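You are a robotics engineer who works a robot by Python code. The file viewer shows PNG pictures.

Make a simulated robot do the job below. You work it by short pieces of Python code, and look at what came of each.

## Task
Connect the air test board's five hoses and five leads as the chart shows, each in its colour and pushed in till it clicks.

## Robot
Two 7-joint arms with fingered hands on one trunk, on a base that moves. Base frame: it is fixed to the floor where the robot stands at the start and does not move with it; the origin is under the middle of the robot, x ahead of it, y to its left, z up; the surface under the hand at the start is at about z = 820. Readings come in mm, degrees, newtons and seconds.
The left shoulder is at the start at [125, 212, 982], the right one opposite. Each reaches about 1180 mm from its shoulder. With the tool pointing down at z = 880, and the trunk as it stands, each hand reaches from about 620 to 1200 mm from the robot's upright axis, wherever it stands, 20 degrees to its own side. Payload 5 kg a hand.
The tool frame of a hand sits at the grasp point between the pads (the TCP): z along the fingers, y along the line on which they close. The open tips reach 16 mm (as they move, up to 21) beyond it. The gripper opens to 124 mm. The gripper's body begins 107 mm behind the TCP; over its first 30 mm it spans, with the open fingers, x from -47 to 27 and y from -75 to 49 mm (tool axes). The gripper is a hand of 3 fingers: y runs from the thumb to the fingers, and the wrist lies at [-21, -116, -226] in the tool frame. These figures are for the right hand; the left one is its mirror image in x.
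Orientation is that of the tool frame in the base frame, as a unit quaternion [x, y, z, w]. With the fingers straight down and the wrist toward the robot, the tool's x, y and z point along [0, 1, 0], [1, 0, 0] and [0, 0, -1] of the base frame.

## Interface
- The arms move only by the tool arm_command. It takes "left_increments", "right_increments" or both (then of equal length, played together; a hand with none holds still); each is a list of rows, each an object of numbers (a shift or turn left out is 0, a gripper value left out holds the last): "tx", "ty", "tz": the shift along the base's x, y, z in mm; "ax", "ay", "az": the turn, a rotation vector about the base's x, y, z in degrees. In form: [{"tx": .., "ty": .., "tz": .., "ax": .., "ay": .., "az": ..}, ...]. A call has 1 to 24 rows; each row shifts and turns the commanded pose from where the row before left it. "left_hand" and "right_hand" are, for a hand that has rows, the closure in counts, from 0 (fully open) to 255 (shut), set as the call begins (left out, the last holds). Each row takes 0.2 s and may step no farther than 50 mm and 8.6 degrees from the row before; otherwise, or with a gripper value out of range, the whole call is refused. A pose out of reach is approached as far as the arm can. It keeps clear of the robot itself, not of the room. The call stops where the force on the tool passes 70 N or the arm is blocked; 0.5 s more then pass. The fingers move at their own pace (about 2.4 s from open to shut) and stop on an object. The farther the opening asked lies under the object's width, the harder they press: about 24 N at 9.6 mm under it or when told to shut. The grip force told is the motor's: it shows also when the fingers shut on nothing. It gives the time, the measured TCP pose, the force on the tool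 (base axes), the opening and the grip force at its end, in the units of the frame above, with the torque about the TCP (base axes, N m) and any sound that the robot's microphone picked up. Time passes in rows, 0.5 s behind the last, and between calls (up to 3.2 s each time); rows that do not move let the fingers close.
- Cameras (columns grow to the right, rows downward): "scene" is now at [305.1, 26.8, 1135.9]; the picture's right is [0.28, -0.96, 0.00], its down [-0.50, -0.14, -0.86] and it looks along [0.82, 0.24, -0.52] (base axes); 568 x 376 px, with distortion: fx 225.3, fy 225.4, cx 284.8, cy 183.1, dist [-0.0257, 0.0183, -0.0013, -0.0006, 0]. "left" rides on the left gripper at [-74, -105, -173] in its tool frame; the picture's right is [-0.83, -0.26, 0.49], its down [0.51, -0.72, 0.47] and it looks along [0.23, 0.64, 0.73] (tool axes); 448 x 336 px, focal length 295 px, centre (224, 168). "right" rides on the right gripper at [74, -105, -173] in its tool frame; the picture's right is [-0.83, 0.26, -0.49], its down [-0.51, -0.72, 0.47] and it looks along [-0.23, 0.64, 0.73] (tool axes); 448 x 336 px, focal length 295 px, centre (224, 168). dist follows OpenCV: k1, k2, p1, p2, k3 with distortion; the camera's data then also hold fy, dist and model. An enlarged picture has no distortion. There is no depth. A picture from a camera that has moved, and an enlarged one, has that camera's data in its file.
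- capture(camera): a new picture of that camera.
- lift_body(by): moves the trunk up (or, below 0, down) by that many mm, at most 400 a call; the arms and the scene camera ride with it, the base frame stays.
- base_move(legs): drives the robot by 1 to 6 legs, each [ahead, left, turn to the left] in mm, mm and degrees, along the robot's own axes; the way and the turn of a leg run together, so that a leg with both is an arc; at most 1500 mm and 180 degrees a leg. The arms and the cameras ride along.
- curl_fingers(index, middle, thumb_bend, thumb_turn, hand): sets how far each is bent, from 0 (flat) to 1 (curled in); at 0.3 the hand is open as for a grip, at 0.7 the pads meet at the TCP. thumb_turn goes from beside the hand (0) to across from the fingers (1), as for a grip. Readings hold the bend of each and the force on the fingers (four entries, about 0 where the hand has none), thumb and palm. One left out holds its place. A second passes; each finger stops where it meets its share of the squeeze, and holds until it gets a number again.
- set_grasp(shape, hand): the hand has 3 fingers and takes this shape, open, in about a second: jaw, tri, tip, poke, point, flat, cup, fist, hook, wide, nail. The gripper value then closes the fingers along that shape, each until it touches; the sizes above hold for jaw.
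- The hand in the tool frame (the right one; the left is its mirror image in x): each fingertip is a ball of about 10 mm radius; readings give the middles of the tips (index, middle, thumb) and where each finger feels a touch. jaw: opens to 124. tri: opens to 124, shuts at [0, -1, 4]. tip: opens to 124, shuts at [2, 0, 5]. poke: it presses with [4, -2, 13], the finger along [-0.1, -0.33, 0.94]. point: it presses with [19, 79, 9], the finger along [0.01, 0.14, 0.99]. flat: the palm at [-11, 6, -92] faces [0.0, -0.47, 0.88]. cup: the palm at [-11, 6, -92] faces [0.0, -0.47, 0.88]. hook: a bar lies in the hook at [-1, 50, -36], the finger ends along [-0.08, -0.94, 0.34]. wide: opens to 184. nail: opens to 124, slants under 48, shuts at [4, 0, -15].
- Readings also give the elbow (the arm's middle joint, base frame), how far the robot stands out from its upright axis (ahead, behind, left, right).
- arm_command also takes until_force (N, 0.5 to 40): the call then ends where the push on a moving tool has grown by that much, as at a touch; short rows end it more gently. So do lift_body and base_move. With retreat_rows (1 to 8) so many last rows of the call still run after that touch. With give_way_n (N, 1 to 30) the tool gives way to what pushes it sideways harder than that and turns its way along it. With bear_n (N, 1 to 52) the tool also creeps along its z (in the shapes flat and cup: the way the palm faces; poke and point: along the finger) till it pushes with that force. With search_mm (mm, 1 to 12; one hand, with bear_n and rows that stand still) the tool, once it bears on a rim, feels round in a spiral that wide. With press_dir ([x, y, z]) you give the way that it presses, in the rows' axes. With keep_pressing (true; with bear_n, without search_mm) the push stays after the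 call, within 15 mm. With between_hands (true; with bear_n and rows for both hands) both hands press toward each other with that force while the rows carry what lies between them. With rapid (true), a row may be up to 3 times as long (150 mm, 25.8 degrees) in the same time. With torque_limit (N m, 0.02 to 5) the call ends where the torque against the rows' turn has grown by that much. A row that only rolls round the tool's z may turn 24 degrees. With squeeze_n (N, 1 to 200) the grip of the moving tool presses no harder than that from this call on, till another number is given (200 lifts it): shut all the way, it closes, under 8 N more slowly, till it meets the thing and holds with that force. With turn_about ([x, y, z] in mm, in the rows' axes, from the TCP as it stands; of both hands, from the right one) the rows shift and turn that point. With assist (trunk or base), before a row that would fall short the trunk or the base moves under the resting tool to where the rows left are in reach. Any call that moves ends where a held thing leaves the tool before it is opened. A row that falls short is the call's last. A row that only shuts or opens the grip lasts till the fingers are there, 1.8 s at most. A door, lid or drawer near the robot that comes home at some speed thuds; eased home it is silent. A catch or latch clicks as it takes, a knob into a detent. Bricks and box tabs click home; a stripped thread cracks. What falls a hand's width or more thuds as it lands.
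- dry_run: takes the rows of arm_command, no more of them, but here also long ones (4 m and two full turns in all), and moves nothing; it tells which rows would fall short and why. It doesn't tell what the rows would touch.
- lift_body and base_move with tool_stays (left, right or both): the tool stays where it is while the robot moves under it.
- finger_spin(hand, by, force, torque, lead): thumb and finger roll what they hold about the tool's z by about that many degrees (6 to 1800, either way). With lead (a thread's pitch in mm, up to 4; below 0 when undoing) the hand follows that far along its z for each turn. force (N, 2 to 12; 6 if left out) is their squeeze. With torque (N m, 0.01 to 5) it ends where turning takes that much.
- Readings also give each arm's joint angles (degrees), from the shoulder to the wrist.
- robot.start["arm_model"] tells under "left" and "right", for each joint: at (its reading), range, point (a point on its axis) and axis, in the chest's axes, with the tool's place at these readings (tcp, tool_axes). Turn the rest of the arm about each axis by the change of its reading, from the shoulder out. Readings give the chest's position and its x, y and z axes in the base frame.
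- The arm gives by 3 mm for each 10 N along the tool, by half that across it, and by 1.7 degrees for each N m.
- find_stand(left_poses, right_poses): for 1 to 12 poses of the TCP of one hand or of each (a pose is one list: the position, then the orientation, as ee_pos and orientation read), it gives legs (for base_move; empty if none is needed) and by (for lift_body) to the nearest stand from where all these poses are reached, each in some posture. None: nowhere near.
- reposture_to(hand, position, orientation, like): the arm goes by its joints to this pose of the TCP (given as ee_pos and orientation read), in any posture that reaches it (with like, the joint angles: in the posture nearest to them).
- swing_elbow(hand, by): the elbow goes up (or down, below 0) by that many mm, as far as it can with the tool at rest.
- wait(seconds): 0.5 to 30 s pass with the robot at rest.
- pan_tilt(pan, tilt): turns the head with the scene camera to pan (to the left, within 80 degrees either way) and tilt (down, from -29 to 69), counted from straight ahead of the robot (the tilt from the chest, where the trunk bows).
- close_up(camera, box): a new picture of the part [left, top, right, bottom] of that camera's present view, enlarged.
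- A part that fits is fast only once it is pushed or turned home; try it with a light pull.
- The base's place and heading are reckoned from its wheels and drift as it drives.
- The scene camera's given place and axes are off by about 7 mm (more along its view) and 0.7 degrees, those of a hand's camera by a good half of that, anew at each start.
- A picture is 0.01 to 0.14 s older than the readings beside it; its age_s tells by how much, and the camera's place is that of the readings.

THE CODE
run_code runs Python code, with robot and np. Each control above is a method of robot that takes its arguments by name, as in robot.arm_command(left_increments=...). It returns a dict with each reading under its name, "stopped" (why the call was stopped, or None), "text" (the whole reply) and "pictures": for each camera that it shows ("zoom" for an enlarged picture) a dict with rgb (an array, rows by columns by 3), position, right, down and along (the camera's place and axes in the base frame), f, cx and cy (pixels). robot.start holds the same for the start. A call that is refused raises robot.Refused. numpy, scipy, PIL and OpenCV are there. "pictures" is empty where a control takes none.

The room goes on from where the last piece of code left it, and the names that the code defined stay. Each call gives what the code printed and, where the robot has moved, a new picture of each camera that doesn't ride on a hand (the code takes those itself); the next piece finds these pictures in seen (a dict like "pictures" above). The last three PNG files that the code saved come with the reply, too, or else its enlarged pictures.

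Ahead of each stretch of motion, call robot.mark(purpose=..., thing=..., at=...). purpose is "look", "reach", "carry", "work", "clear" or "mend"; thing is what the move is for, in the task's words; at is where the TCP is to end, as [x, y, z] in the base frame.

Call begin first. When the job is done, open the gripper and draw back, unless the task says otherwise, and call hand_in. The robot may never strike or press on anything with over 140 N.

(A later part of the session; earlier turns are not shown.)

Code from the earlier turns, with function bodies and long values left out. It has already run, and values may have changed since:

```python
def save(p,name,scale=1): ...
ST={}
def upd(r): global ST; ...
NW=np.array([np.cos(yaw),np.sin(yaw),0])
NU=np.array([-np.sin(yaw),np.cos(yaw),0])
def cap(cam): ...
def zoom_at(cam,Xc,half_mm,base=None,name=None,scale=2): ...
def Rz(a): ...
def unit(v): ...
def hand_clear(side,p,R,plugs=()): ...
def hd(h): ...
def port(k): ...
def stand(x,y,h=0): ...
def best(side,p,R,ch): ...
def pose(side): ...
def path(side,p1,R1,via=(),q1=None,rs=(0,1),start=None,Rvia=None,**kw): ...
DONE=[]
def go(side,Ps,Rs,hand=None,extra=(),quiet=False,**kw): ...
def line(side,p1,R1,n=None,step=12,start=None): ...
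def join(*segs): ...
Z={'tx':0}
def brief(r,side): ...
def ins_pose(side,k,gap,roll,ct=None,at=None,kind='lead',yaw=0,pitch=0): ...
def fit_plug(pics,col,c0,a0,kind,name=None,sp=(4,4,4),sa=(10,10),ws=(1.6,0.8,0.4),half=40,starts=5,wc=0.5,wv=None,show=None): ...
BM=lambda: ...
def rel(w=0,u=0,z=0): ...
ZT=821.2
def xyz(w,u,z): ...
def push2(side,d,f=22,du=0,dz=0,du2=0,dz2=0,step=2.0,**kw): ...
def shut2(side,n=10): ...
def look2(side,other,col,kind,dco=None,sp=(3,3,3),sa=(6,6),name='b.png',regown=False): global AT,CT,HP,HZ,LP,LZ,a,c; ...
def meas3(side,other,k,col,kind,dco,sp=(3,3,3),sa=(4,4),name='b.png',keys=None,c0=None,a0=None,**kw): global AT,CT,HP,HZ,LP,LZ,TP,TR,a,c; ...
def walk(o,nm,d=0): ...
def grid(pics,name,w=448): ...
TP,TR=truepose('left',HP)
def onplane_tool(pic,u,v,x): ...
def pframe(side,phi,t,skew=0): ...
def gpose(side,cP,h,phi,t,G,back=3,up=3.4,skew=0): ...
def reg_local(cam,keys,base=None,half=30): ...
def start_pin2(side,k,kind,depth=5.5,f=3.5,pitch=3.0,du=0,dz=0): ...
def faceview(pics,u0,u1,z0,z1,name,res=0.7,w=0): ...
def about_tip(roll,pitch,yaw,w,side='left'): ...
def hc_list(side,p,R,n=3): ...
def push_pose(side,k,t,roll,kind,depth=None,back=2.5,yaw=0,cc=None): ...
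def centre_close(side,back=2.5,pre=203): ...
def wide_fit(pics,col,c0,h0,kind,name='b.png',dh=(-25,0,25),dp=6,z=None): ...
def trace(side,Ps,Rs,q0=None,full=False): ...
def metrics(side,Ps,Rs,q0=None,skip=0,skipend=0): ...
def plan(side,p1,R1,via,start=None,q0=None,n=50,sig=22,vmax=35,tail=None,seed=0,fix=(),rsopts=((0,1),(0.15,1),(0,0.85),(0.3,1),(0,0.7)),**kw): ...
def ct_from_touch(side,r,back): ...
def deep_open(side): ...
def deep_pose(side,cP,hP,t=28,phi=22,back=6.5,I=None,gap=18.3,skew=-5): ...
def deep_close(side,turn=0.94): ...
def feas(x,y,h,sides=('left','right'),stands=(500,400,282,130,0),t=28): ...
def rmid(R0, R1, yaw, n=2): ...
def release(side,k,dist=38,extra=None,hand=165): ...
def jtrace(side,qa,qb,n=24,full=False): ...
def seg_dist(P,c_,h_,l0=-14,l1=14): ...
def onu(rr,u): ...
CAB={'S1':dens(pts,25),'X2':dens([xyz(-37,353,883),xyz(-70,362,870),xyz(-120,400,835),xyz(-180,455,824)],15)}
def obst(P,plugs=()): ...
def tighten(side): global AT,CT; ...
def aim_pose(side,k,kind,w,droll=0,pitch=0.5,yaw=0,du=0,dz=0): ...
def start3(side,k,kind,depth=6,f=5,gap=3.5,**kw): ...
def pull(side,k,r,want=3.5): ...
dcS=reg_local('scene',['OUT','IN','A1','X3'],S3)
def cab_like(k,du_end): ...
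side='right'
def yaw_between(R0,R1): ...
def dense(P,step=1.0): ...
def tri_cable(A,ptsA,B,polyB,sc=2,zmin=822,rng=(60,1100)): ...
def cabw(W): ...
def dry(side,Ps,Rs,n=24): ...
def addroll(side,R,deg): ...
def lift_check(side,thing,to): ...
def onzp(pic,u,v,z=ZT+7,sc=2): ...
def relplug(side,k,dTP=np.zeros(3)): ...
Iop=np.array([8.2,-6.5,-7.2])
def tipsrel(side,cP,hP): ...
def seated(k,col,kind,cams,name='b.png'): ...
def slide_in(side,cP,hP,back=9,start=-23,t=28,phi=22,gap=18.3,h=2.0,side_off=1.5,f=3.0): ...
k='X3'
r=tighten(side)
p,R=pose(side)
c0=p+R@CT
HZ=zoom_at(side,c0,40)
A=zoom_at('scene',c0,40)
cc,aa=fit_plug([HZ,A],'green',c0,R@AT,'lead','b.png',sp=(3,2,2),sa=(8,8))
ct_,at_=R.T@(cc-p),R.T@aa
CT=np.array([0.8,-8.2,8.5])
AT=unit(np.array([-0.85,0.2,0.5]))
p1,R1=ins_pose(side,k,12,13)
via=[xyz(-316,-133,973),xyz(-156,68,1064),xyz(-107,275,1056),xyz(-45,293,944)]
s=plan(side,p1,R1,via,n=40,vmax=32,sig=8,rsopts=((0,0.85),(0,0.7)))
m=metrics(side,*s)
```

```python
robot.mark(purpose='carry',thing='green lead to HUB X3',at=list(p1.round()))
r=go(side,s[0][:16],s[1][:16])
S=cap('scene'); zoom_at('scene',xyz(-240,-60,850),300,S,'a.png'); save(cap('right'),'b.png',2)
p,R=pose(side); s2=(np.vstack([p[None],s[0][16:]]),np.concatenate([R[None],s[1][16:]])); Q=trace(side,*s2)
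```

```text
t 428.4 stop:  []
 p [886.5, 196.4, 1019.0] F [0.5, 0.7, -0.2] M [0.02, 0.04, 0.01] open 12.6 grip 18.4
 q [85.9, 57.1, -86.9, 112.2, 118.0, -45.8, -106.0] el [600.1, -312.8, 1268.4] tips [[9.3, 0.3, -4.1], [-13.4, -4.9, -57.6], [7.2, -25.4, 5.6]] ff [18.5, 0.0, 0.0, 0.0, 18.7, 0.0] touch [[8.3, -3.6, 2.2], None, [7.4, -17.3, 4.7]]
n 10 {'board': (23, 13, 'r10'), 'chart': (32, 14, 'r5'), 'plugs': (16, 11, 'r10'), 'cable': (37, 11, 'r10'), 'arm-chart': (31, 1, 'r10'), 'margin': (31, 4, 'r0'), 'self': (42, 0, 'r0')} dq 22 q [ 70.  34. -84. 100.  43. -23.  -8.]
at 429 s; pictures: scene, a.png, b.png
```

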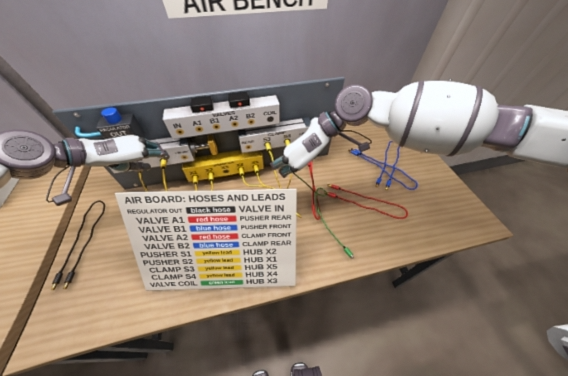

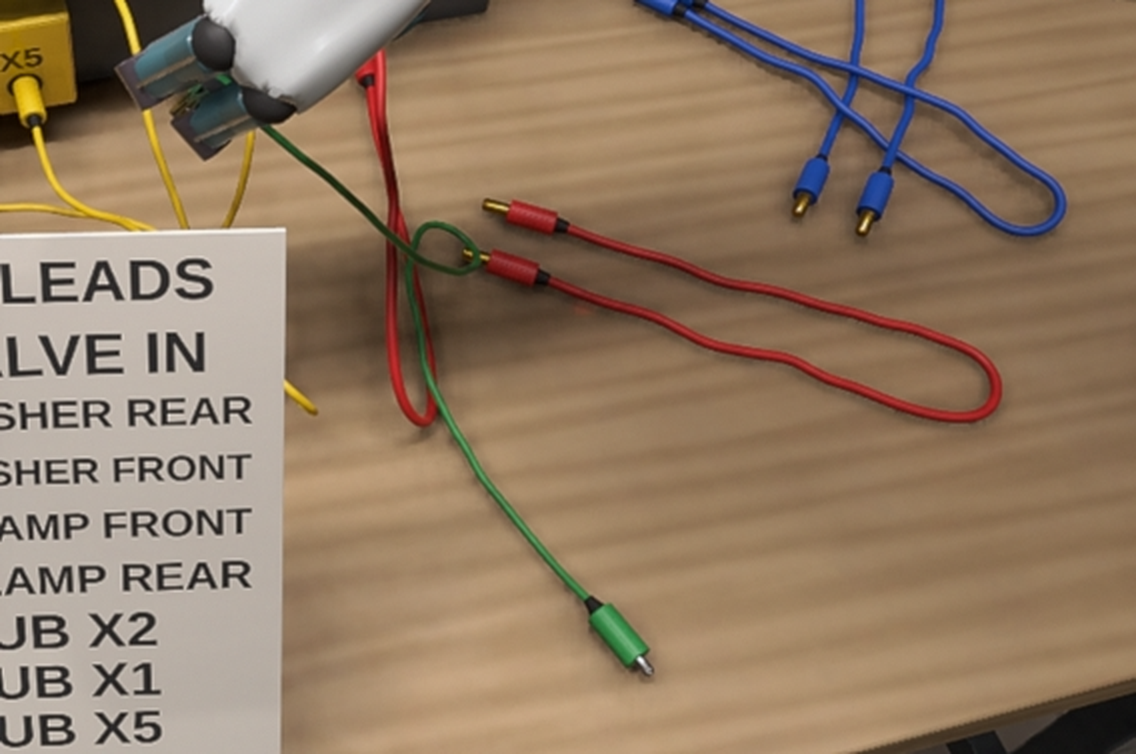

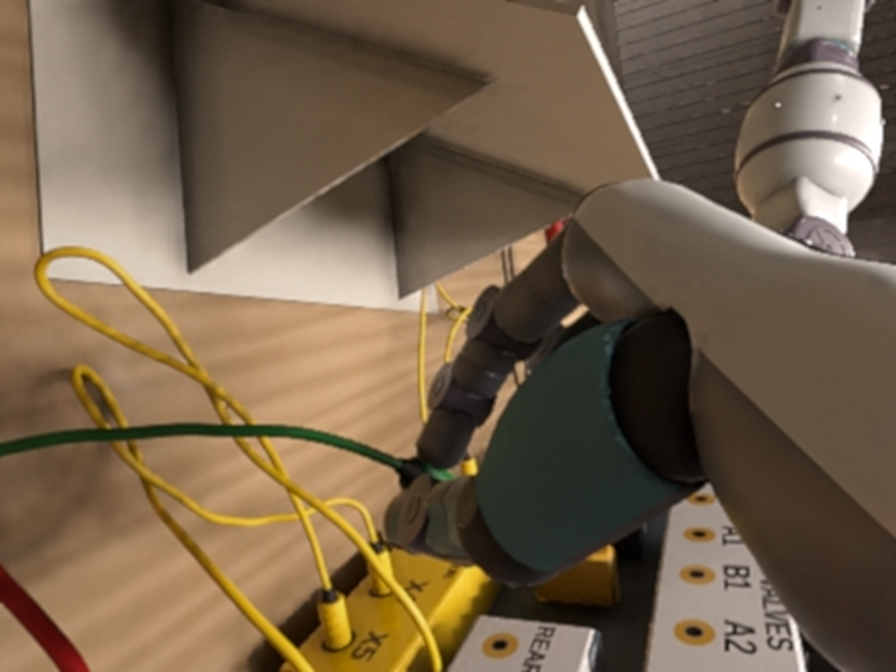

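```python
r=go(side,*s2)
if r[side+'_grip_force']>8:
    robot.mark(purpose='work',thing='green lead into HUB X3',at=list((p1+NW*21).round()))
    dcL=reg_local('left',['CR','X3','COIL','B2','A2','PF'])
    meas3(side,'left',k,'green','lead',dcL,sp=(2.5,2,2),sa=(7,7))
    for dr in (-3,0,3):
        pp=aim_pose(side,k,'lead',11,droll=dr,pitch=1.0); print(dr,hc_list(side,*pp),hand_clear(side,*pp,DONE))
S=cap('scene'); zoom_at('scene',xyz(-240,-60,850),300,S,'a.png')
```

```text
t 431.0 stop:  []
 p [976.3, 389.9, 892.0] F [-1.4, 1.0, 0.1] M [0.02, -0.01, 0.03] open 12.4 grip 18.4
 q [68.4, 33.5, -82.1, 100.1, 43.6, -23.1, -10.3] el [665.9, -166.1, 1119.7] tips [[9.3, 0.3, -4.1], [-13.4, -4.9, -57.6], [6.8, -24.5, 5.1]] ff [18.4, 0.0, 0.1, 0.0, 18.3, 0.1] touch [[7.8, -2.7, 2.2], None, [7.9, -17.1, 5.0]]
reg left ['CR', 'X3', 'B2', 'COIL', 'A2', 'B2', 'COIL', 'A2', 'B2', 'PF'] [ 0.37  0.25 -1.06  0.02 -0.04  0.01] rms 0.35
reg right ['IN', 'PR'] [-0.14 -0.77 -0.09  0.03 -0.   -0.05] rms 0.06
true-read [-0.62  0.56  0.3 ]
fit shift [-1.21  0.17 -0.58 -3.61  5.03] score 0.24 2nd [-0.    0.   -0.    0.03  0.01]
tip-port: w -12.44 u -0.40 z 0.95 axis yaw -3.5 pitch 5.1
CT [ 2.12 -8.48  8.42] AT [-0.9   0.17  0.41]
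-3 [(13, -1.0), (17, 3.0), (7, 10.3)] {'table': (78, 11), 'board': (-1, 13), 'chart': (100, 14), 'plugs': (14, 11), 'cable': (33, 11)}
0 [(13, 0.3), (17, 3.0), (7, 10.3)] {'table': (76, 11), 'board': (0, 13), 'chart': (104, 14), 'plugs': (12, 11), 'cable': (31, 11)}
3 [(13, 1.5), (17, 3.0), (7, 10.3)] {'table': (74, 11), 'board': (1, 13), 'chart': (108, 14), 'plugs': (9, 11), 'cable': (28, 11)}
at 431 s; pictures: scene, b.png, a.png
```

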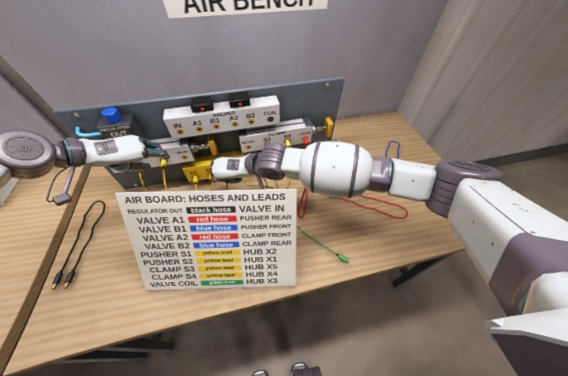

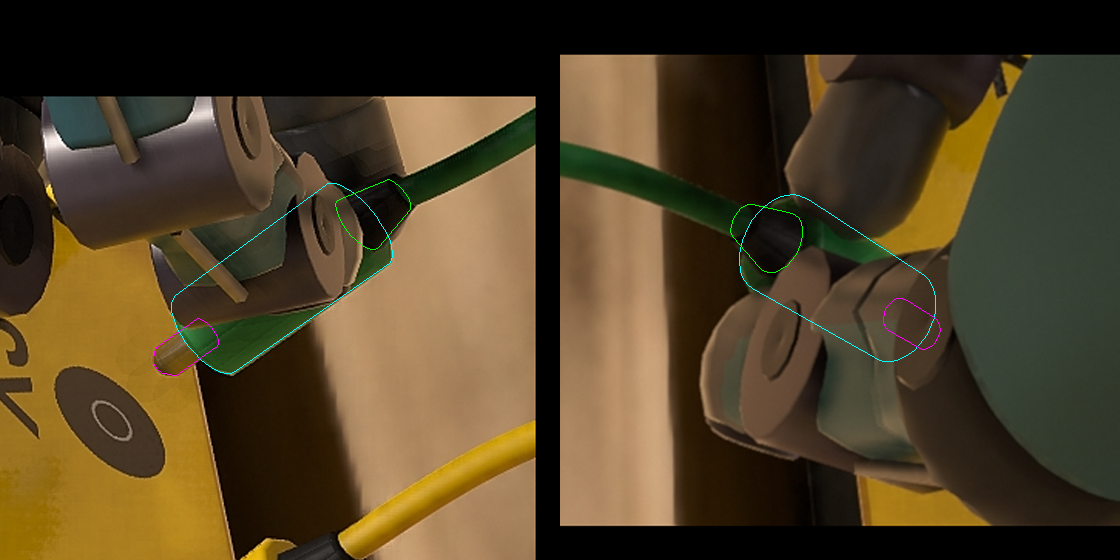

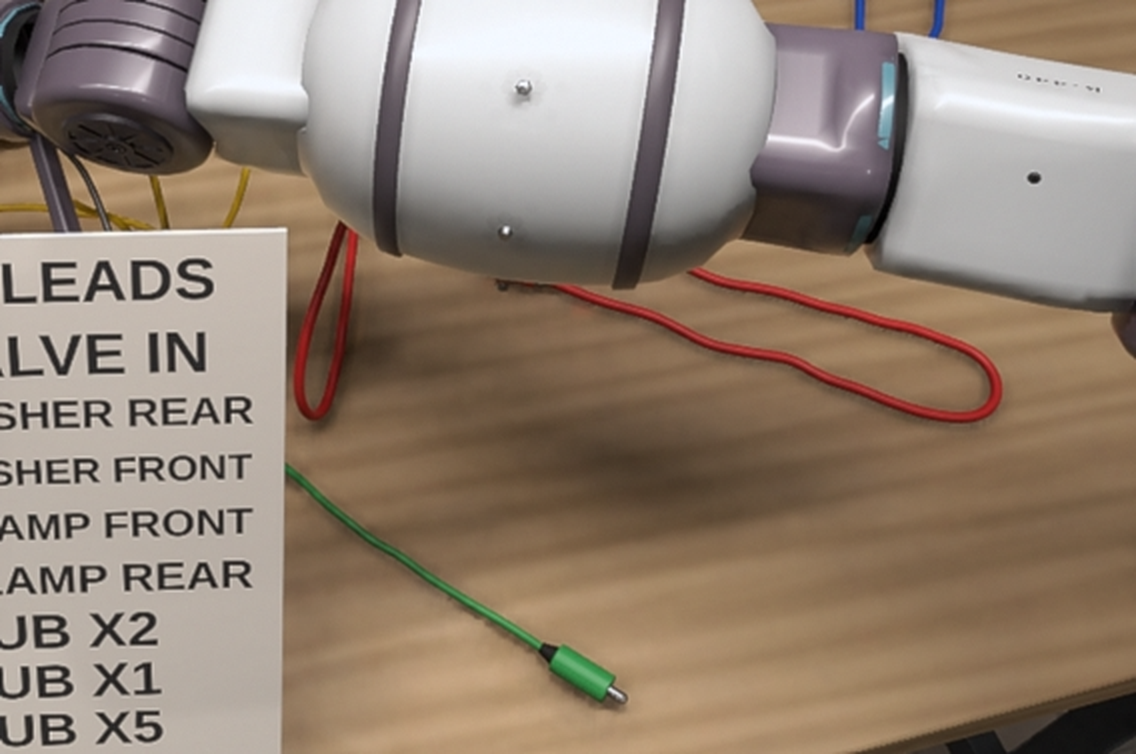

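```python
pp=aim_pose(side,k,'lead',11,droll=1,pitch=2.5,yaw=2.5); print(hc_list(side,*pp),hand_clear(side,*pp,DONE))
r=start3(side,k,'lead',depth=5,f=3.5,droll=1,pitch=2.5,yaw=2.5)
meas3(side,'left',k,'green','lead',dcL,sp=(1.5,1.5,1.5),sa=(4,4)); print(hc_list(side,TP,TR))
```

```text
[(13, 2.1), (17, 4.4), (7, 13.8)] {'table': (74, 11), 'board': (2, 13), 'chart': (111, 14), 'plugs': (9, 11), 'cable': (28, 11)}
t 433.4 stop: stopped in row 7 (right hand): the force on the tool changed by as much as was asked; the commanded pose now lies on the row's line, as far along as the tool go []
 p [990.1, 389.7, 892.0] F [1.1, -0.7, 0.0] M [-0.01, -0.01, 0.0] open 12.4 grip 18.7
 q [83.2, 32.4, -99.5, 94.6, 69.8, -11.1, -24.6] el [717.4, -157.8, 1204.9] tips [[9.3, 0.3, -4.1], [-13.4, -4.9, -57.6], [6.8, -24.5, 5.1]] ff [18.5, 0.1, 0.0, 0.1, 18.4, 0.0] touch [[9.4, -3.1, 2.1], None, [8.2, -17.5, 4.3]]
 F [ 1.03 -0.8   0.  ]
reg right ['IN'] [-0.11 -0.02  0.07 -0.   -0.01 -0.  ] rms 0.01
true-read [-0.05  0.07 -0.13]
fit shift [ 0.44  0.11  0.94 -2.32 -1.76] score 0.25 2nd [-0.01  0.01  0.    0.17  0.25]
tip-port: w 2.40 u -0.64 z -0.34 axis yaw 0.1 pitch 0.8
CT [ 1.43 -8.    7.79] AT [-0.9   0.12  0.42]
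[(13, 9.3), (17, 13.5), (7, 22.9)]
at 433 s; pictures: scene, b.png
```

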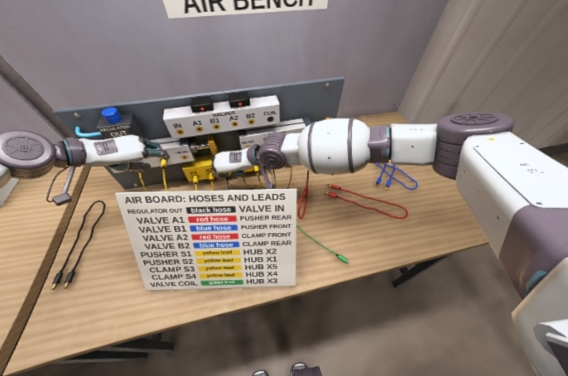

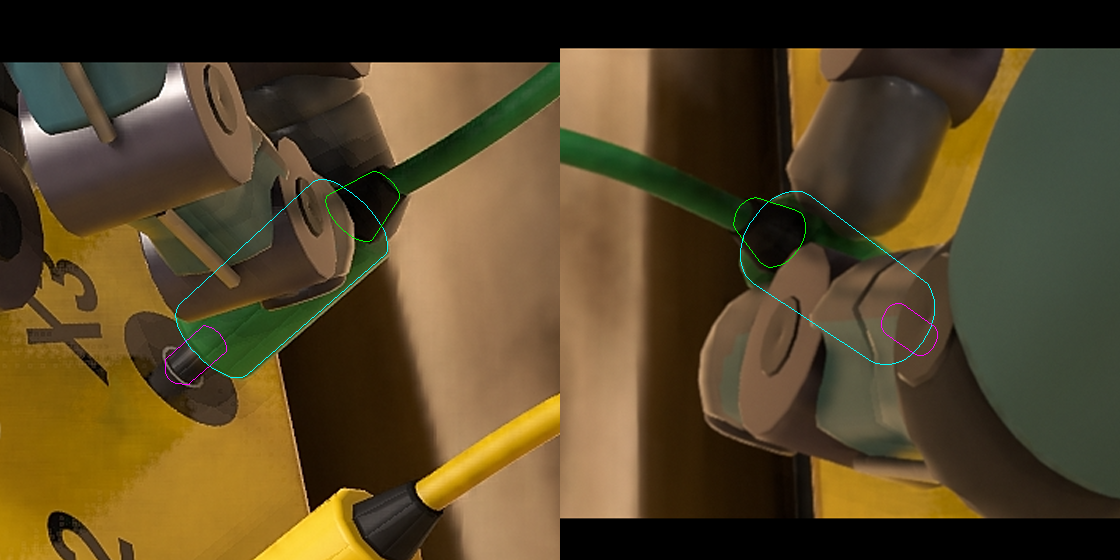

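```python
r=push2(side,14,f=22,du=-0.2,du2=-1.0,step=2.8)
LZ=zoom_at('left',port(k)-NW*12,40,name='a.png')
```

```text
stop None ['heard: snap'] F(wuz) [-12.     0.49   3.5 ] M [-0.05, 0.14, -0.04] open 12.4 grip 20.5 p [998.6, 390.7, 892.5] tips [9.3, 0.3, -4.1] [8.6, -25.0, 6.6] ff [21.2, 0.1, 0.0, 0.0, 19.6, 0.1]
at 435 s; pictures: scene, a.png
```

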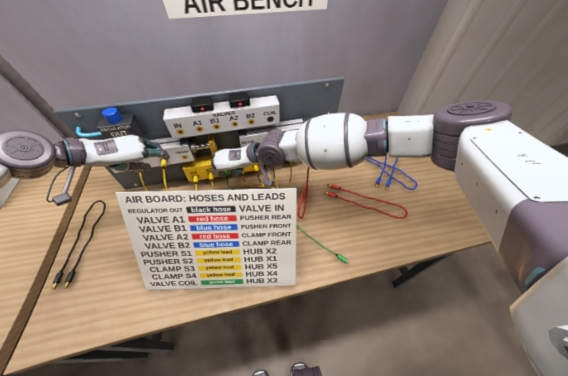

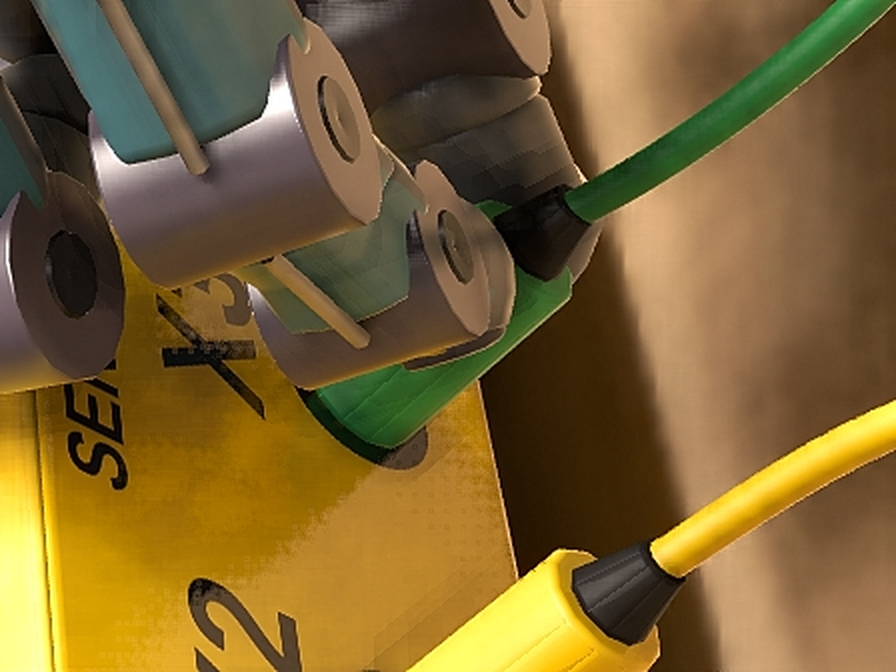

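```python
r=pull(side,k,r,want=5)
if np.array(r['right_force'])@NW>1.5:
    DONE.append(k); r=release(side,k,dist=36,hand=172)
    dcL=reg_local('left',['CR','COIL','B2','A2','PF']); seated('X3','green','lead',[('left',dcL)],name='a.png')
S=cap('scene'); zoom_at('scene',np.array([1010,-250,ZT]),220,S,'b.png'); save(cap('left'),'c.png',2)
```

```text
stop None [] F(wuz) [4.56 2.7  0.1 ] M [0.02, -0.05, 0.06] open 12.3 grip 19.6 p [996.2, 390.2, 892.7] tips [9.3, 0.3, -4.1] [7.0, -24.3, 6.3] ff [21.1, 0.0, 0.0, 0.0, 18.0, 0.1]
t 437.7 stop:  []
 p [974.5, 374.6, 921.0] F [0.4, 0.3, -0.3] M [-0.01, 0.02, 0.02] open 41.4 grip 0.0
 q [82.9, 35.9, -96.5, 100.0, 66.3, -14.5, -21.5] el [707.5, -180.6, 1208.5] tips [[3.0, 31.5, 5.7], [-13.4, -4.9, -57.6], [1.3, -30.6, 4.2]] ff [0.0, 0.0, 0.1, 0.1, 0.0, 0.1] touch None
reg left ['B2', 'COIL', 'A2', 'B2', 'COIL', 'A2', 'B2', 'PF'] [ 0.62  0.04 -0.32 -0.01  0.04 -0.01] rms 0.09
fit shift [-0.73  0.17 -0.03  3.03  3.6 ] score 0.58 2nd [-0.08  0.09  0.07 -0.45 -0.16]
X3 tip-port: w 7.69 u 1.38 z 1.41 axis yaw 3.0 pitch 3.6
at 438 s; pictures: scene, a.png, b.png, c.png
```

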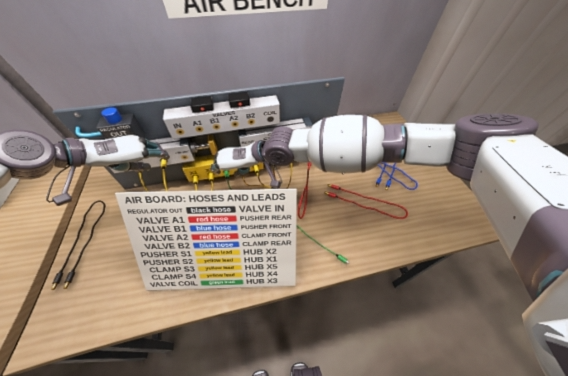

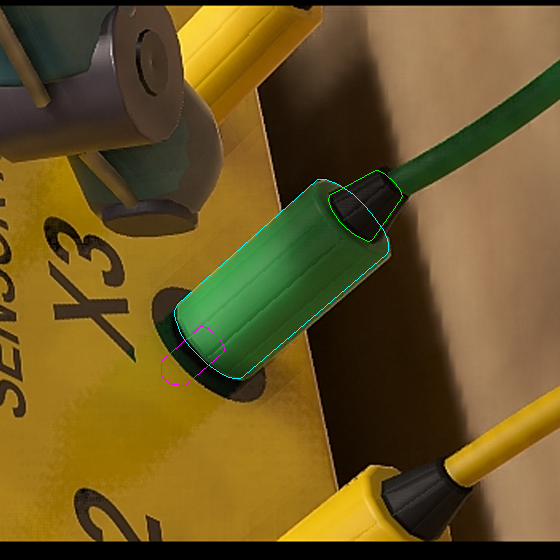

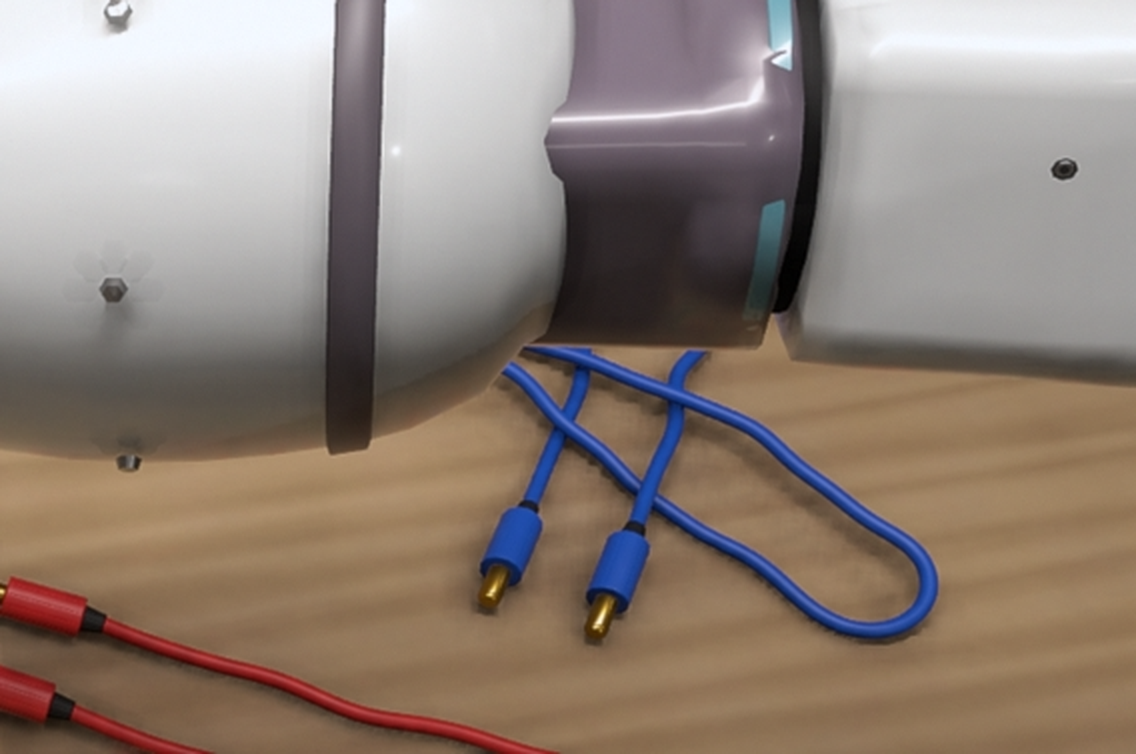

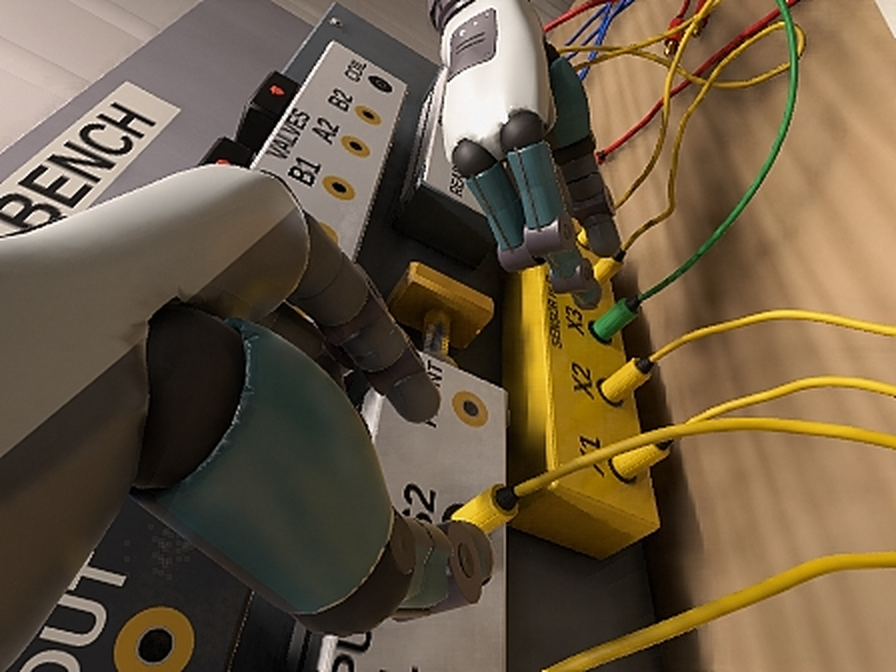

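```python
seated('X2','yellow','lead',[('left',dcL)],name='d.png')
p,R=pose(side); print(R[:,1]@BM())
Rx3=Rz(np.arctan2(R[:,1]@NW,R[:,1]@NU)*1.0)@R; print(Rx3[:,1]@BM())
dTP=np.array([-0.5,0.3,0.])
pS=port('X3')-NW*(1.3+14+10)-Rx3@np.array([1.6,-1.0,4.4])-dTP+[0,0,-0.5]
print(hand_clear(side,pS,Rx3,[d for d in DONE if d!='X3']),(pS-p)@BM())
s=path(side,pS,Rx3,via=[pS-Rx3[:,2]*20],vmax=14); Q=trace(side,*s)
```

```text
fit shift [ 0.54  0.08 -0.01 -1.06  1.25] score 0.50 2nd [ 0.04 -0.06 -0.09 -0.27 -0.46]
X2 tip-port: w 9.03 u -0.35 z 0.49 axis yaw -1.1 pitch 1.3
[0.12 0.94 0.33]
[0.   0.94 0.33]
{'table': (69, 11), 'board': (14, 13), 'chart': (122, 14), 'plugs': (1, 11), 'cable': (20, 11)} [ 13.52   8.27 -34.18]
n 5 {'board': (14, 13, 'r5'), 'plugs': (1, 11, 'r5'), 'cable': (20, 11, 'r5'), 'margin': (40, 3, 'r2')} dq 20 q [ 81.  33. -96.  92. 107. -16. -67.]
at 438 s; pictures: d.png
```

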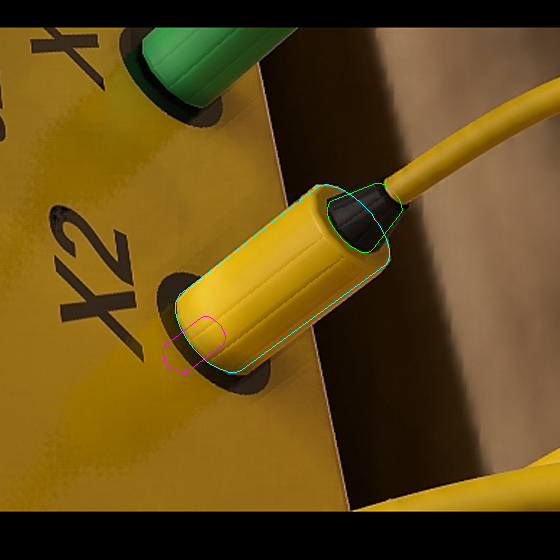

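```python
Rx3=addroll(side,Rz(np.radians(4))@R,-9); print(Rx3[:,1]@BM())
pS=port('X3')-NW*(1.3+14+10)-Rx3@np.array([1.6,-1.0,4.4])-dTP+[0,0,-0.5]
print(hand_clear(side,pS,Rx3,[d for d in DONE if d!='X3']))
s=path(side,pS,Rx3,via=[pS-Rx3[:,2]*20],vmax=14); Q=trace(side,*s)
robot.mark(purpose='work',thing='green lead: press HUB X3 flush',at=list((pS+NW*2).round()))
r=go(side,*s,hand=200)
p,R=pose(side); CT=R.T@(port(k)-NW*15.3-p); AT=R.T@NW
meas3(side,'left',k,'green','lead',dcL,sp=(1.5,0.8,0.8),sa=(3,3),c0=port(k)-NW*15.3,a0=NW)
print(relplug(side,k,TP-p),(TP+TR@np.array([1.6,-1.0,4.4])-port(k))@BM())
```

```text
[0.05 0.98 0.18]
{'table': (75, 11), 'board': (13, 13), 'chart': (100, 14), 'plugs': (8, 11), 'cable': (28, 11)}
n 5 {'board': (13, 13, 'r5'), 'plugs': (8, 11, 'r5'), 'cable': (28, 11, 'r5'), 'margin': (44, 4, 'r0')} dq 1 q [  87.   31. -103.   95.   72.  -18.  -29.]
t 439.1 stop:  []
 p [986.1, 385.5, 886.3] F [0.2, -0.5, -0.6] M [0.0, 0.0, 0.02] open 25.7 grip 0.0
 q [86.8, 30.6, -102.1, 94.8, 70.6, -18.5, -28.0] el [729.7, -147.2, 1224.2] tips [[2.1, 23.1, 4.7], [-13.0, -3.7, -57.0], [0.2, -24.3, 3.8]] ff [0.0, 0.0, 0.0, 0.1, 0.0, 0.1] touch None
reg right [] [0. 0. 0. 0. 0. 0.] 
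true-read [0. 0. 0.]
fit shift [ 0.8  -1.56 -1.03  4.04  4.23] score 0.22 2nd [-0.02 -0.02  0.02  0.12  0.01]
tip-port: w 8.38 u 0.06 z 0.66 axis yaw 4.0 pitch 4.2
CT [-8.74 -2.4   8.93] AT [-0.92  0.13  0.37]
[array([-24.9,  24.2,   2.8]), array([-39.1, -12.8,  59.3]), array([-25.8, -22.7,  -4.1])] [-25.71   0.42  -1.05]
at 439 s; pictures: scene, b.png
```

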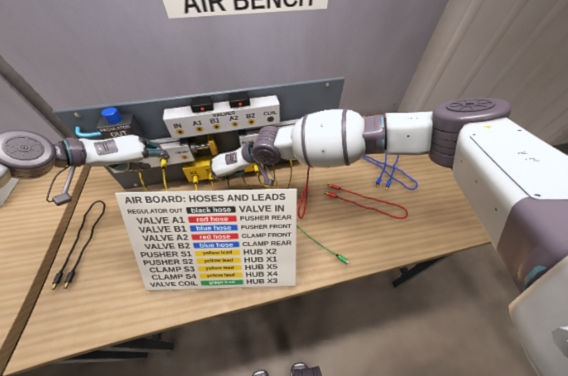

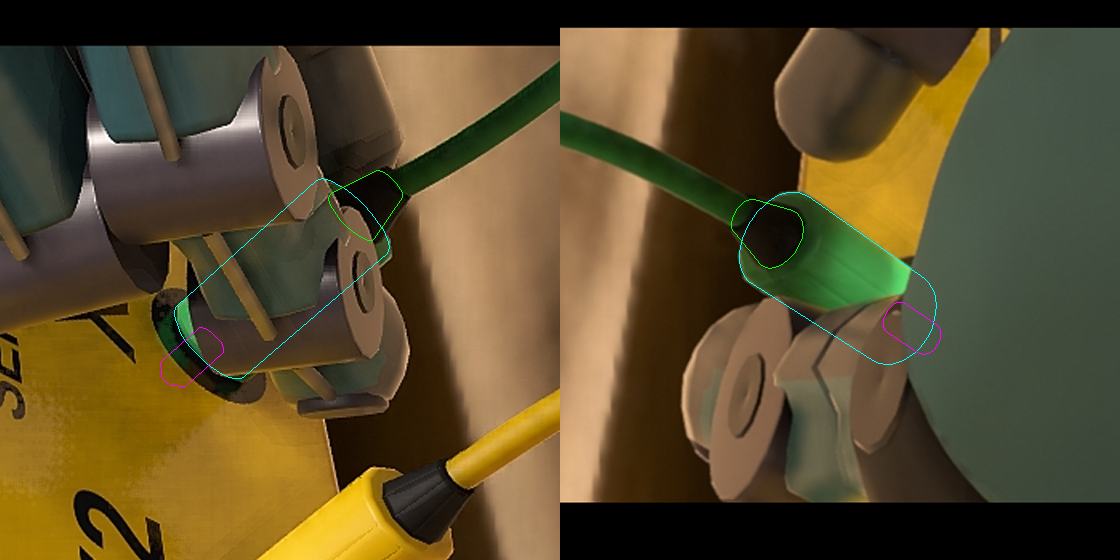

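```python
r=upd(robot.arm_command(right_increments=[rel(0,-0.6,0),Z,Z,Z,Z,Z],right_hand=255)); brief(r,side)
r=push2(side,7.5,f=16,step=1.9)
p,R=pose(side); p1=p-NW*4; p2=p1-R[:,2]*36-NW*6
robot.mark(purpose='clear',thing='green lead at HUB X3',at=list(p2.round()))
s=join((np.array([p,p-NW*2,p1,p1]),np.array([R]*4)),line(side,p2,R,3,start=(p1,R)))
r=go(side,*s,hand=182)
dcL=reg_local('left',['CR','COIL','B2','A2','PF']); seated('X3','green','lead',[('left',dcL)],name='a.png')
```

```text
t 441.4 stop:  []
 p [987.3, 381.9, 887.2] F [1.1, -1.5, 0.3] M [0.02, 0.02, -0.07] open 7.8 grip 24.4
 q [86.7, 30.8, -102.0, 94.9, 70.3, -18.5, -27.8] el [733.1, -147.0, 1225.9] tips [[4.1, 12.8, 4.8], [-11.7, -3.8, -70.2], [-0.4, -15.1, 2.7]] ff [21.5, 0.0, 0.1, 0.1, 23.3, 0.0] touch [[3.4, 7.0, 6.1], None, [2.5, -7.6, 5.4]]
stop None [] F(wuz) [-10.16  -1.28   0.8 ] M [-0.02, 0.09, -0.03] open 7.4 grip 23.8 p [988.3, 384.7, 887.8] tips [4.7, 12.6, 4.7] [2.5, -15.1, 3.3] ff [23.4, 0.0, 0.1, 0.1, 25.3, 0.0]
t 444.4 stop:  []
 p [969.0, 376.4, 920.5] F [-0.6, 0.6, 0.6] M [-0.01, 0.0, 0.05] open 35.3 grip 0.1
 q [88.1, 33.2, -100.9, 100.1, 66.8, -21.1, -23.1] el [723.9, -163.7, 1237.8] tips [[0.6, 27.9, 4.4], [-11.6, -5.2, -58.4], [0.8, -28.9, 3.8]] ff [0.0, 0.0, 0.0, 0.0, 0.0, 0.0] touch None
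reg left ['B2', 'COIL', 'A2', 'B2', 'COIL', 'A2', 'B2', 'PF'] [ 0.79  0.08 -0.37 -0.01  0.05 -0.02] rms 0.09
fit shift [ 0.12  0.43 -0.32 -0.05  2.71] score 0.54 2nd [-0.06  0.04  0.03 -0.6  -0.33]
X3 tip-port: w 8.60 u 0.41 z 0.76 axis yaw -0.1 pitch 2.7
at 444 s; pictures: scene, a.png
```

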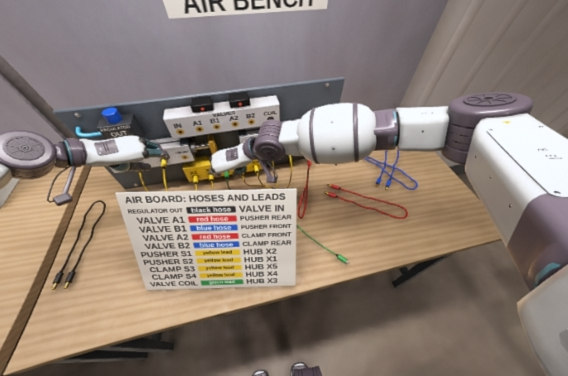

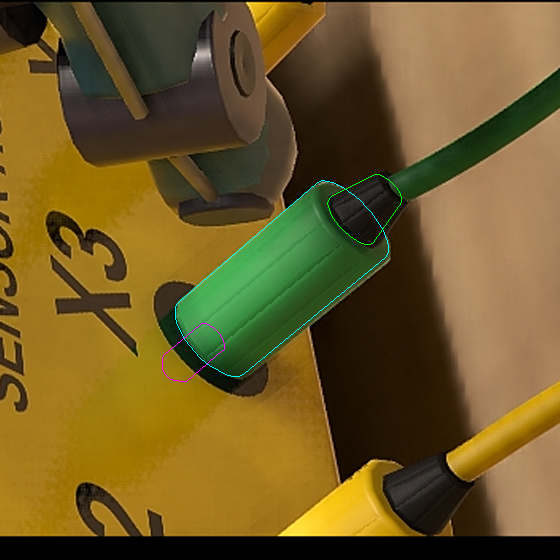

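```python
S=cap('scene'); S['dc']=dcS
zoom_at('scene',np.array([975,-255,ZT]),70,S,'a.png'); zoom_at('scene',np.array([1050,-260,ZT]),260,S,'b.png')
L=cap('left'); L['dc']=dcL; save(L,'c.png',2)
```

```text
at 444 s; pictures: a.png, b.png, c.png
```

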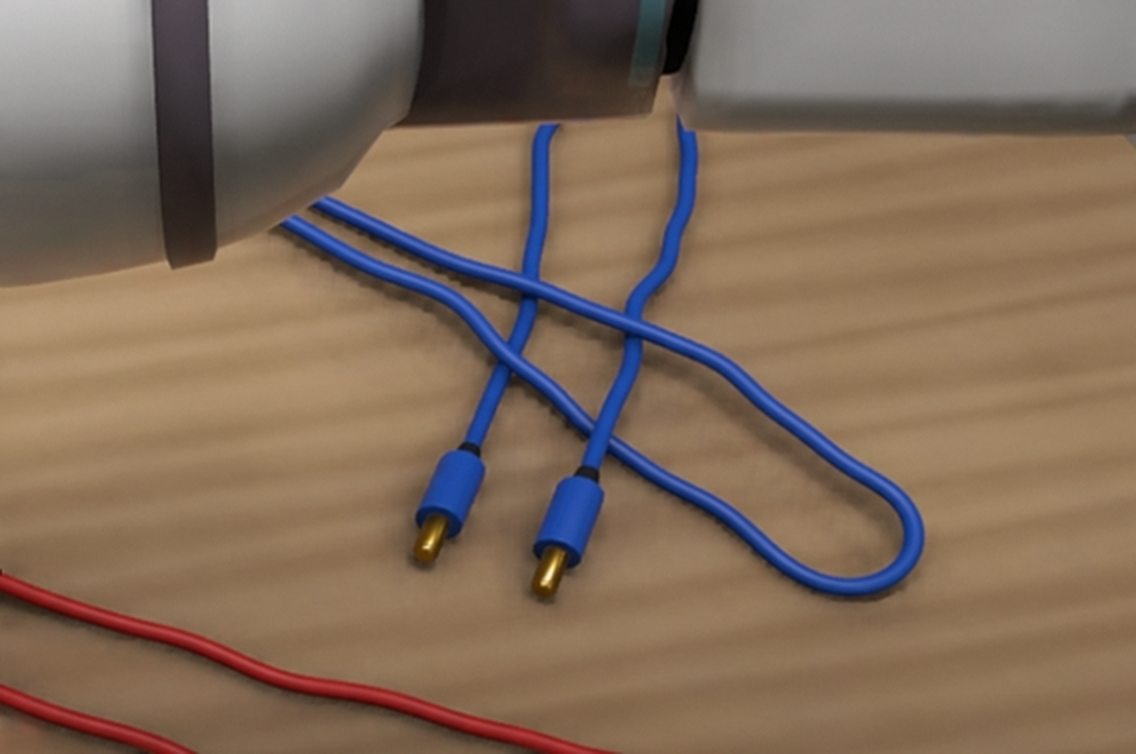

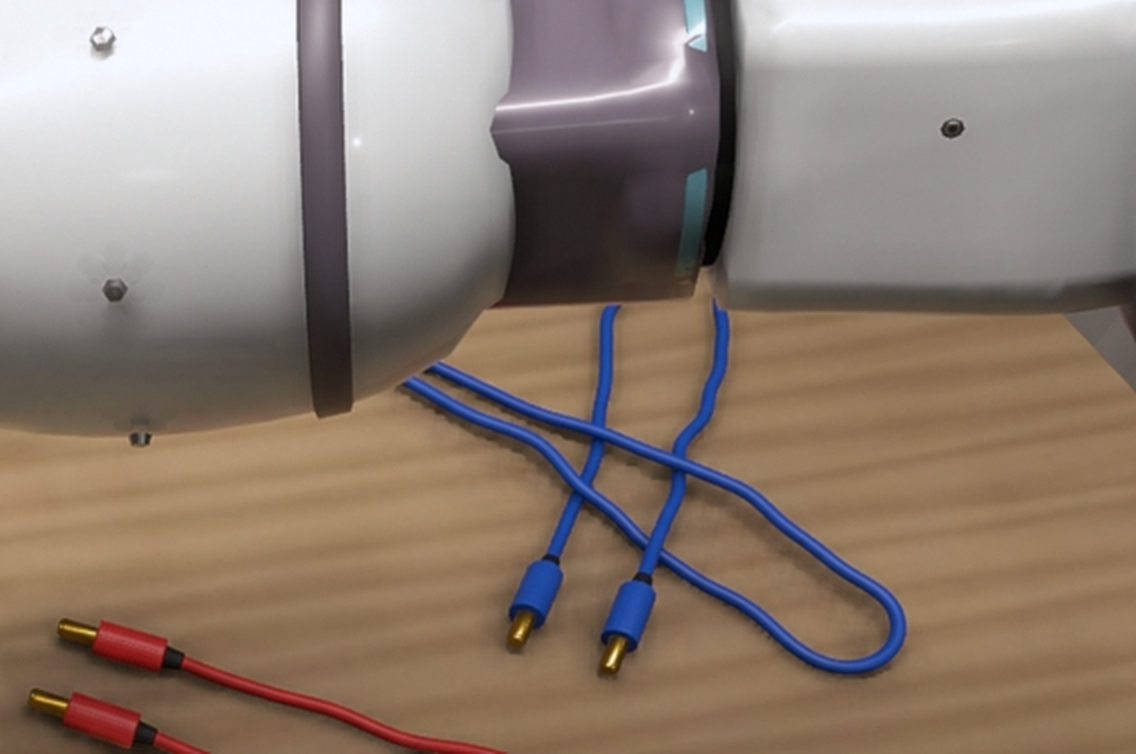

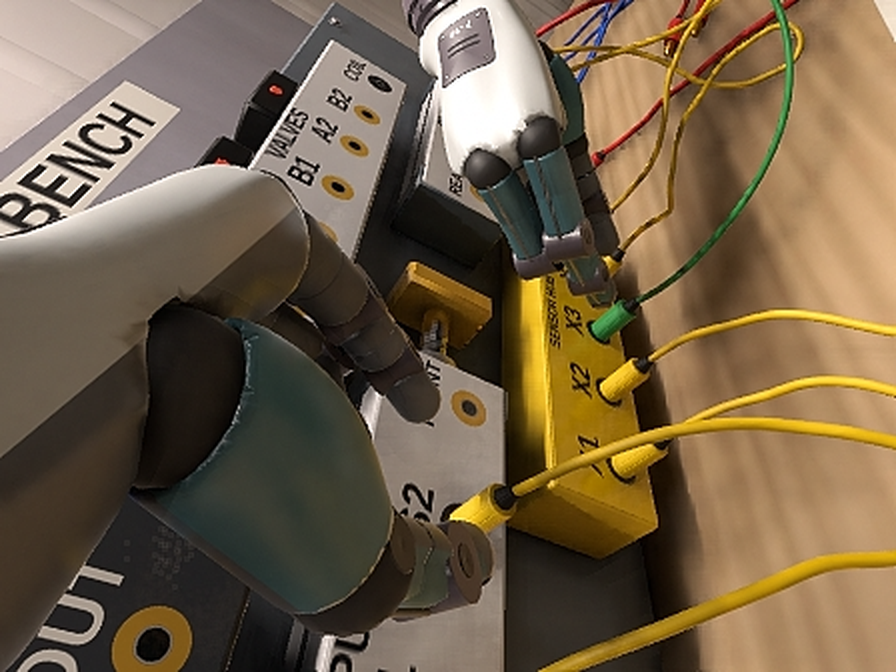

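```python
THING='blue hose'
CAB['X3']=cabw([(-36,298,880),(-70,290,872),(-110,262,862),(-150,215,858),(-195,150,850),(-260,90,835),(-330,20,826)])
CAB['CF']=cabw([(-36,3,979),(-70,4,972),(-110,10,952),(-160,25,915),(-205,48,870),(-238,65,835)])
cP=np.array([1102,-155,ZT+7.]); hP=33
pg,Rg,ct,at=deep_pose(side,cP,hP,I=Iop,back=9); p1=pg+[0,0,26]
print(hand_clear(side,pg,Rg,DONE),best(side,pg,Rg,stand(296.5,282)))
via=[xyz(-100,270,1040),xyz(-130,0,1070),xyz(-40,-250,980)]
s=plan(side,p1,Rg,via,n=40,vmax=40,sig=15); m=metrics(side,*s); print(m)
if m['defc']>-8 and m['m']>8 and m['n']<=24:
    robot.mark(purpose='reach',thing='blue hose (far), first plug',at=list(pg.round()))
    r=deep_open(side)
    r=go(side,*s)
    HP=cap(side); HZ=zoom_at(side,cP,45,HP); cP2,hP2=wide_fit([HZ],'blue',cP,hP,'hose',dh=(-8,0,8),dp=4); print(cP2-cP,hP2-hP); save(HP,'a.png',2); print(tipsrel(side,cP2,hP2))
```

```text
{'table': (4, 12), 'board': (54, 13), 'chart': (426, 7), 'plugs': (178, 7), 'cable': (195, 7)} (176, 61, array([ 78.,  52., -85.,  66., -67.,  54.,  48.]), array([ 619., -286., 1217.]))
rs (0, 0.85) via [array([ -96.,  263., 1027.]), array([-131.,  -15., 1056.]), array([ -22., -246.,  964.])]
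n 19 {'table': (30, 12, 'r19'), 'board': (38, 13, 'r0'), 'chart': (36, 14, 'r3'), 'plugs': (43, 11, 'r0'), 'margin': (28, 4, 'r6'), 'self': (39, 0, 'r11')} dq 8 q [  87.   52.  -98.   67.  121.  -51. -133.]
{'defc': 0.7906555664973283, 'cl': 35.79065556649733, 'clend': 42.4247003320512, 'm': 28.944376652263657, 'mend': 38.74051543674054, 'dq': 8.604975431165421, 'q': array([  86.89,   52.47,  -98.37,   67.09,  121.07,  -50.91, -133.26]), 'err': np.float64(2.2642679856977983), 'n': 19}
445.7 [0.76, 0.93, 0.57, 0.94] [[8.5, -5.6, -6.1], [-11.2, -4.3, -57.0], [14.0, -45.3, 4.5]]
t 449.9 stop:  []
 p [1091.5, -133.9, 853.1] F [0.2, 0.0, 0.6] M [-0.05, 0.03, -0.02] open 25.4 grip 0.1
 q [86.5, 52.5, -97.3, 67.1, 120.4, -51.6, -132.5] el [624.6, -292.0, 1254.3] tips [[8.5, -5.6, -6.1], [-11.2, -4.3, -57.0], [14.0, -45.3, 4.5]] ff [0.0, 0.1, 0.1, 0.0, 0.0, 0.0] touch None
plug [1100.38 -142.43  828.2 ] heading 41.8 score 0.20
[-1.62 12.57  0.  ] 8.772220349598982
[array([-12.2,  10.1,  34.8]), array([-22.3, -30.1,  36.5])]
at 450 s; pictures: scene, b.png, a.png
```

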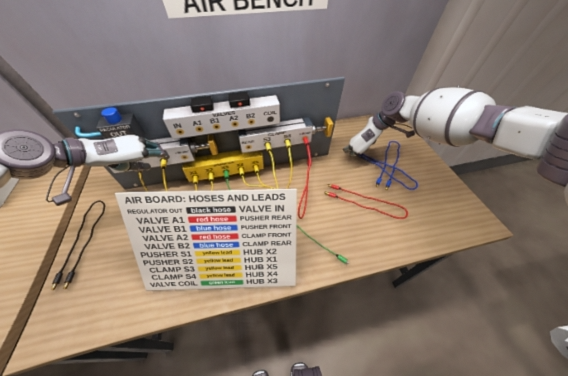

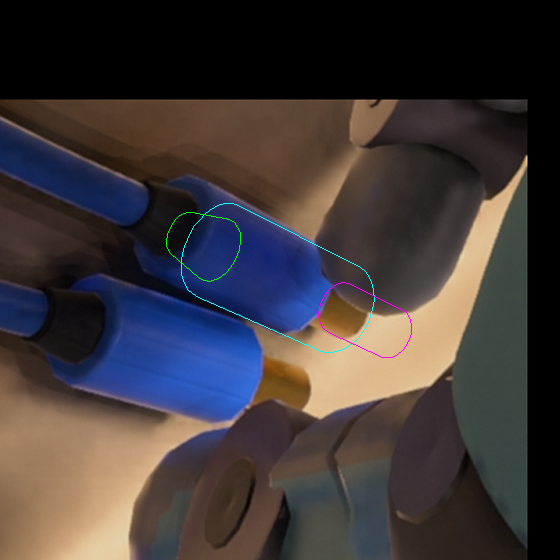

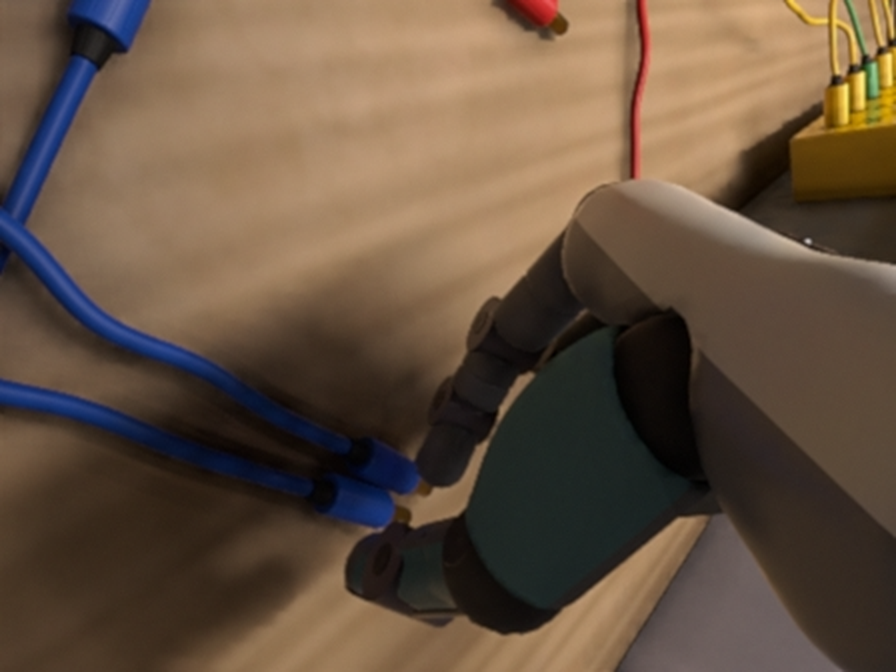

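```python
pa=onzp(HP,385,466); pb=onzp(HP,355,502); print(pa,pb)
cA,hA=wide_fit([zoom_at(side,pa,45,HP)],'blue',pa,42,'hose',dh=(-8,0,8),dp=3,name='a.png')
cB,hB=wide_fit([zoom_at(side,pb,45,HP)],'blue',pb,48,'hose',dh=(-8,0,8),dp=3,name='b.png')
def inplug(X,c_,h_): return np.array([(X-c_)@hd(h_),(X-c_)@hd(h_+90)]).round(1)
print('B in A frame',inplug(cB,cA,hA))
SL=[onzp(HP,*uv,z=ZT+z) for uv,z in [((345,448),7),((300,428),6),((260,405),4),((225,382),3),((180,357),3),((140,343),3),((100,326),3),((65,288),4),((35,245),6)]]
SR=[onzp(HP,*uv,z=ZT+z) for uv,z in [((310,489),7),((260,475),6),((210,460),4),((160,444),3),((110,422),3),((60,402),4),((10,392),6)]]
print([inplug(x,cA,hA).tolist() for x in SL]); print([inplug(x,cA,hA).tolist() for x in SR])
```

```text
[1092.77 -148.41  828.2 ] [1098.78 -165.11  828.2 ]
plug [1092.72 -149.09  828.15] heading 41.1 score 0.40
plug [1098.51 -165.43  828.25] heading 45.5 score 0.52
B in A frame [ -6.4 -16.1]
[[-21.0, -0.1], [-41.5, -0.8], [-58.0, 0.3], [-72.0, 1.9], [-88.2, 2.5], [-100.0, 1.0], [-111.1, 0.3], [-123.2, 4.9], [-134.1, 10.5]]
[[-27.3, -17.8], [-47.3, -19.7], [-64.5, -21.2], [-80.4, -22.2], [-95.9, -21.6], [-109.7, -21.4], [-121.0, -23.4]]
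at 450 s; pictures: a.png, b.png
```

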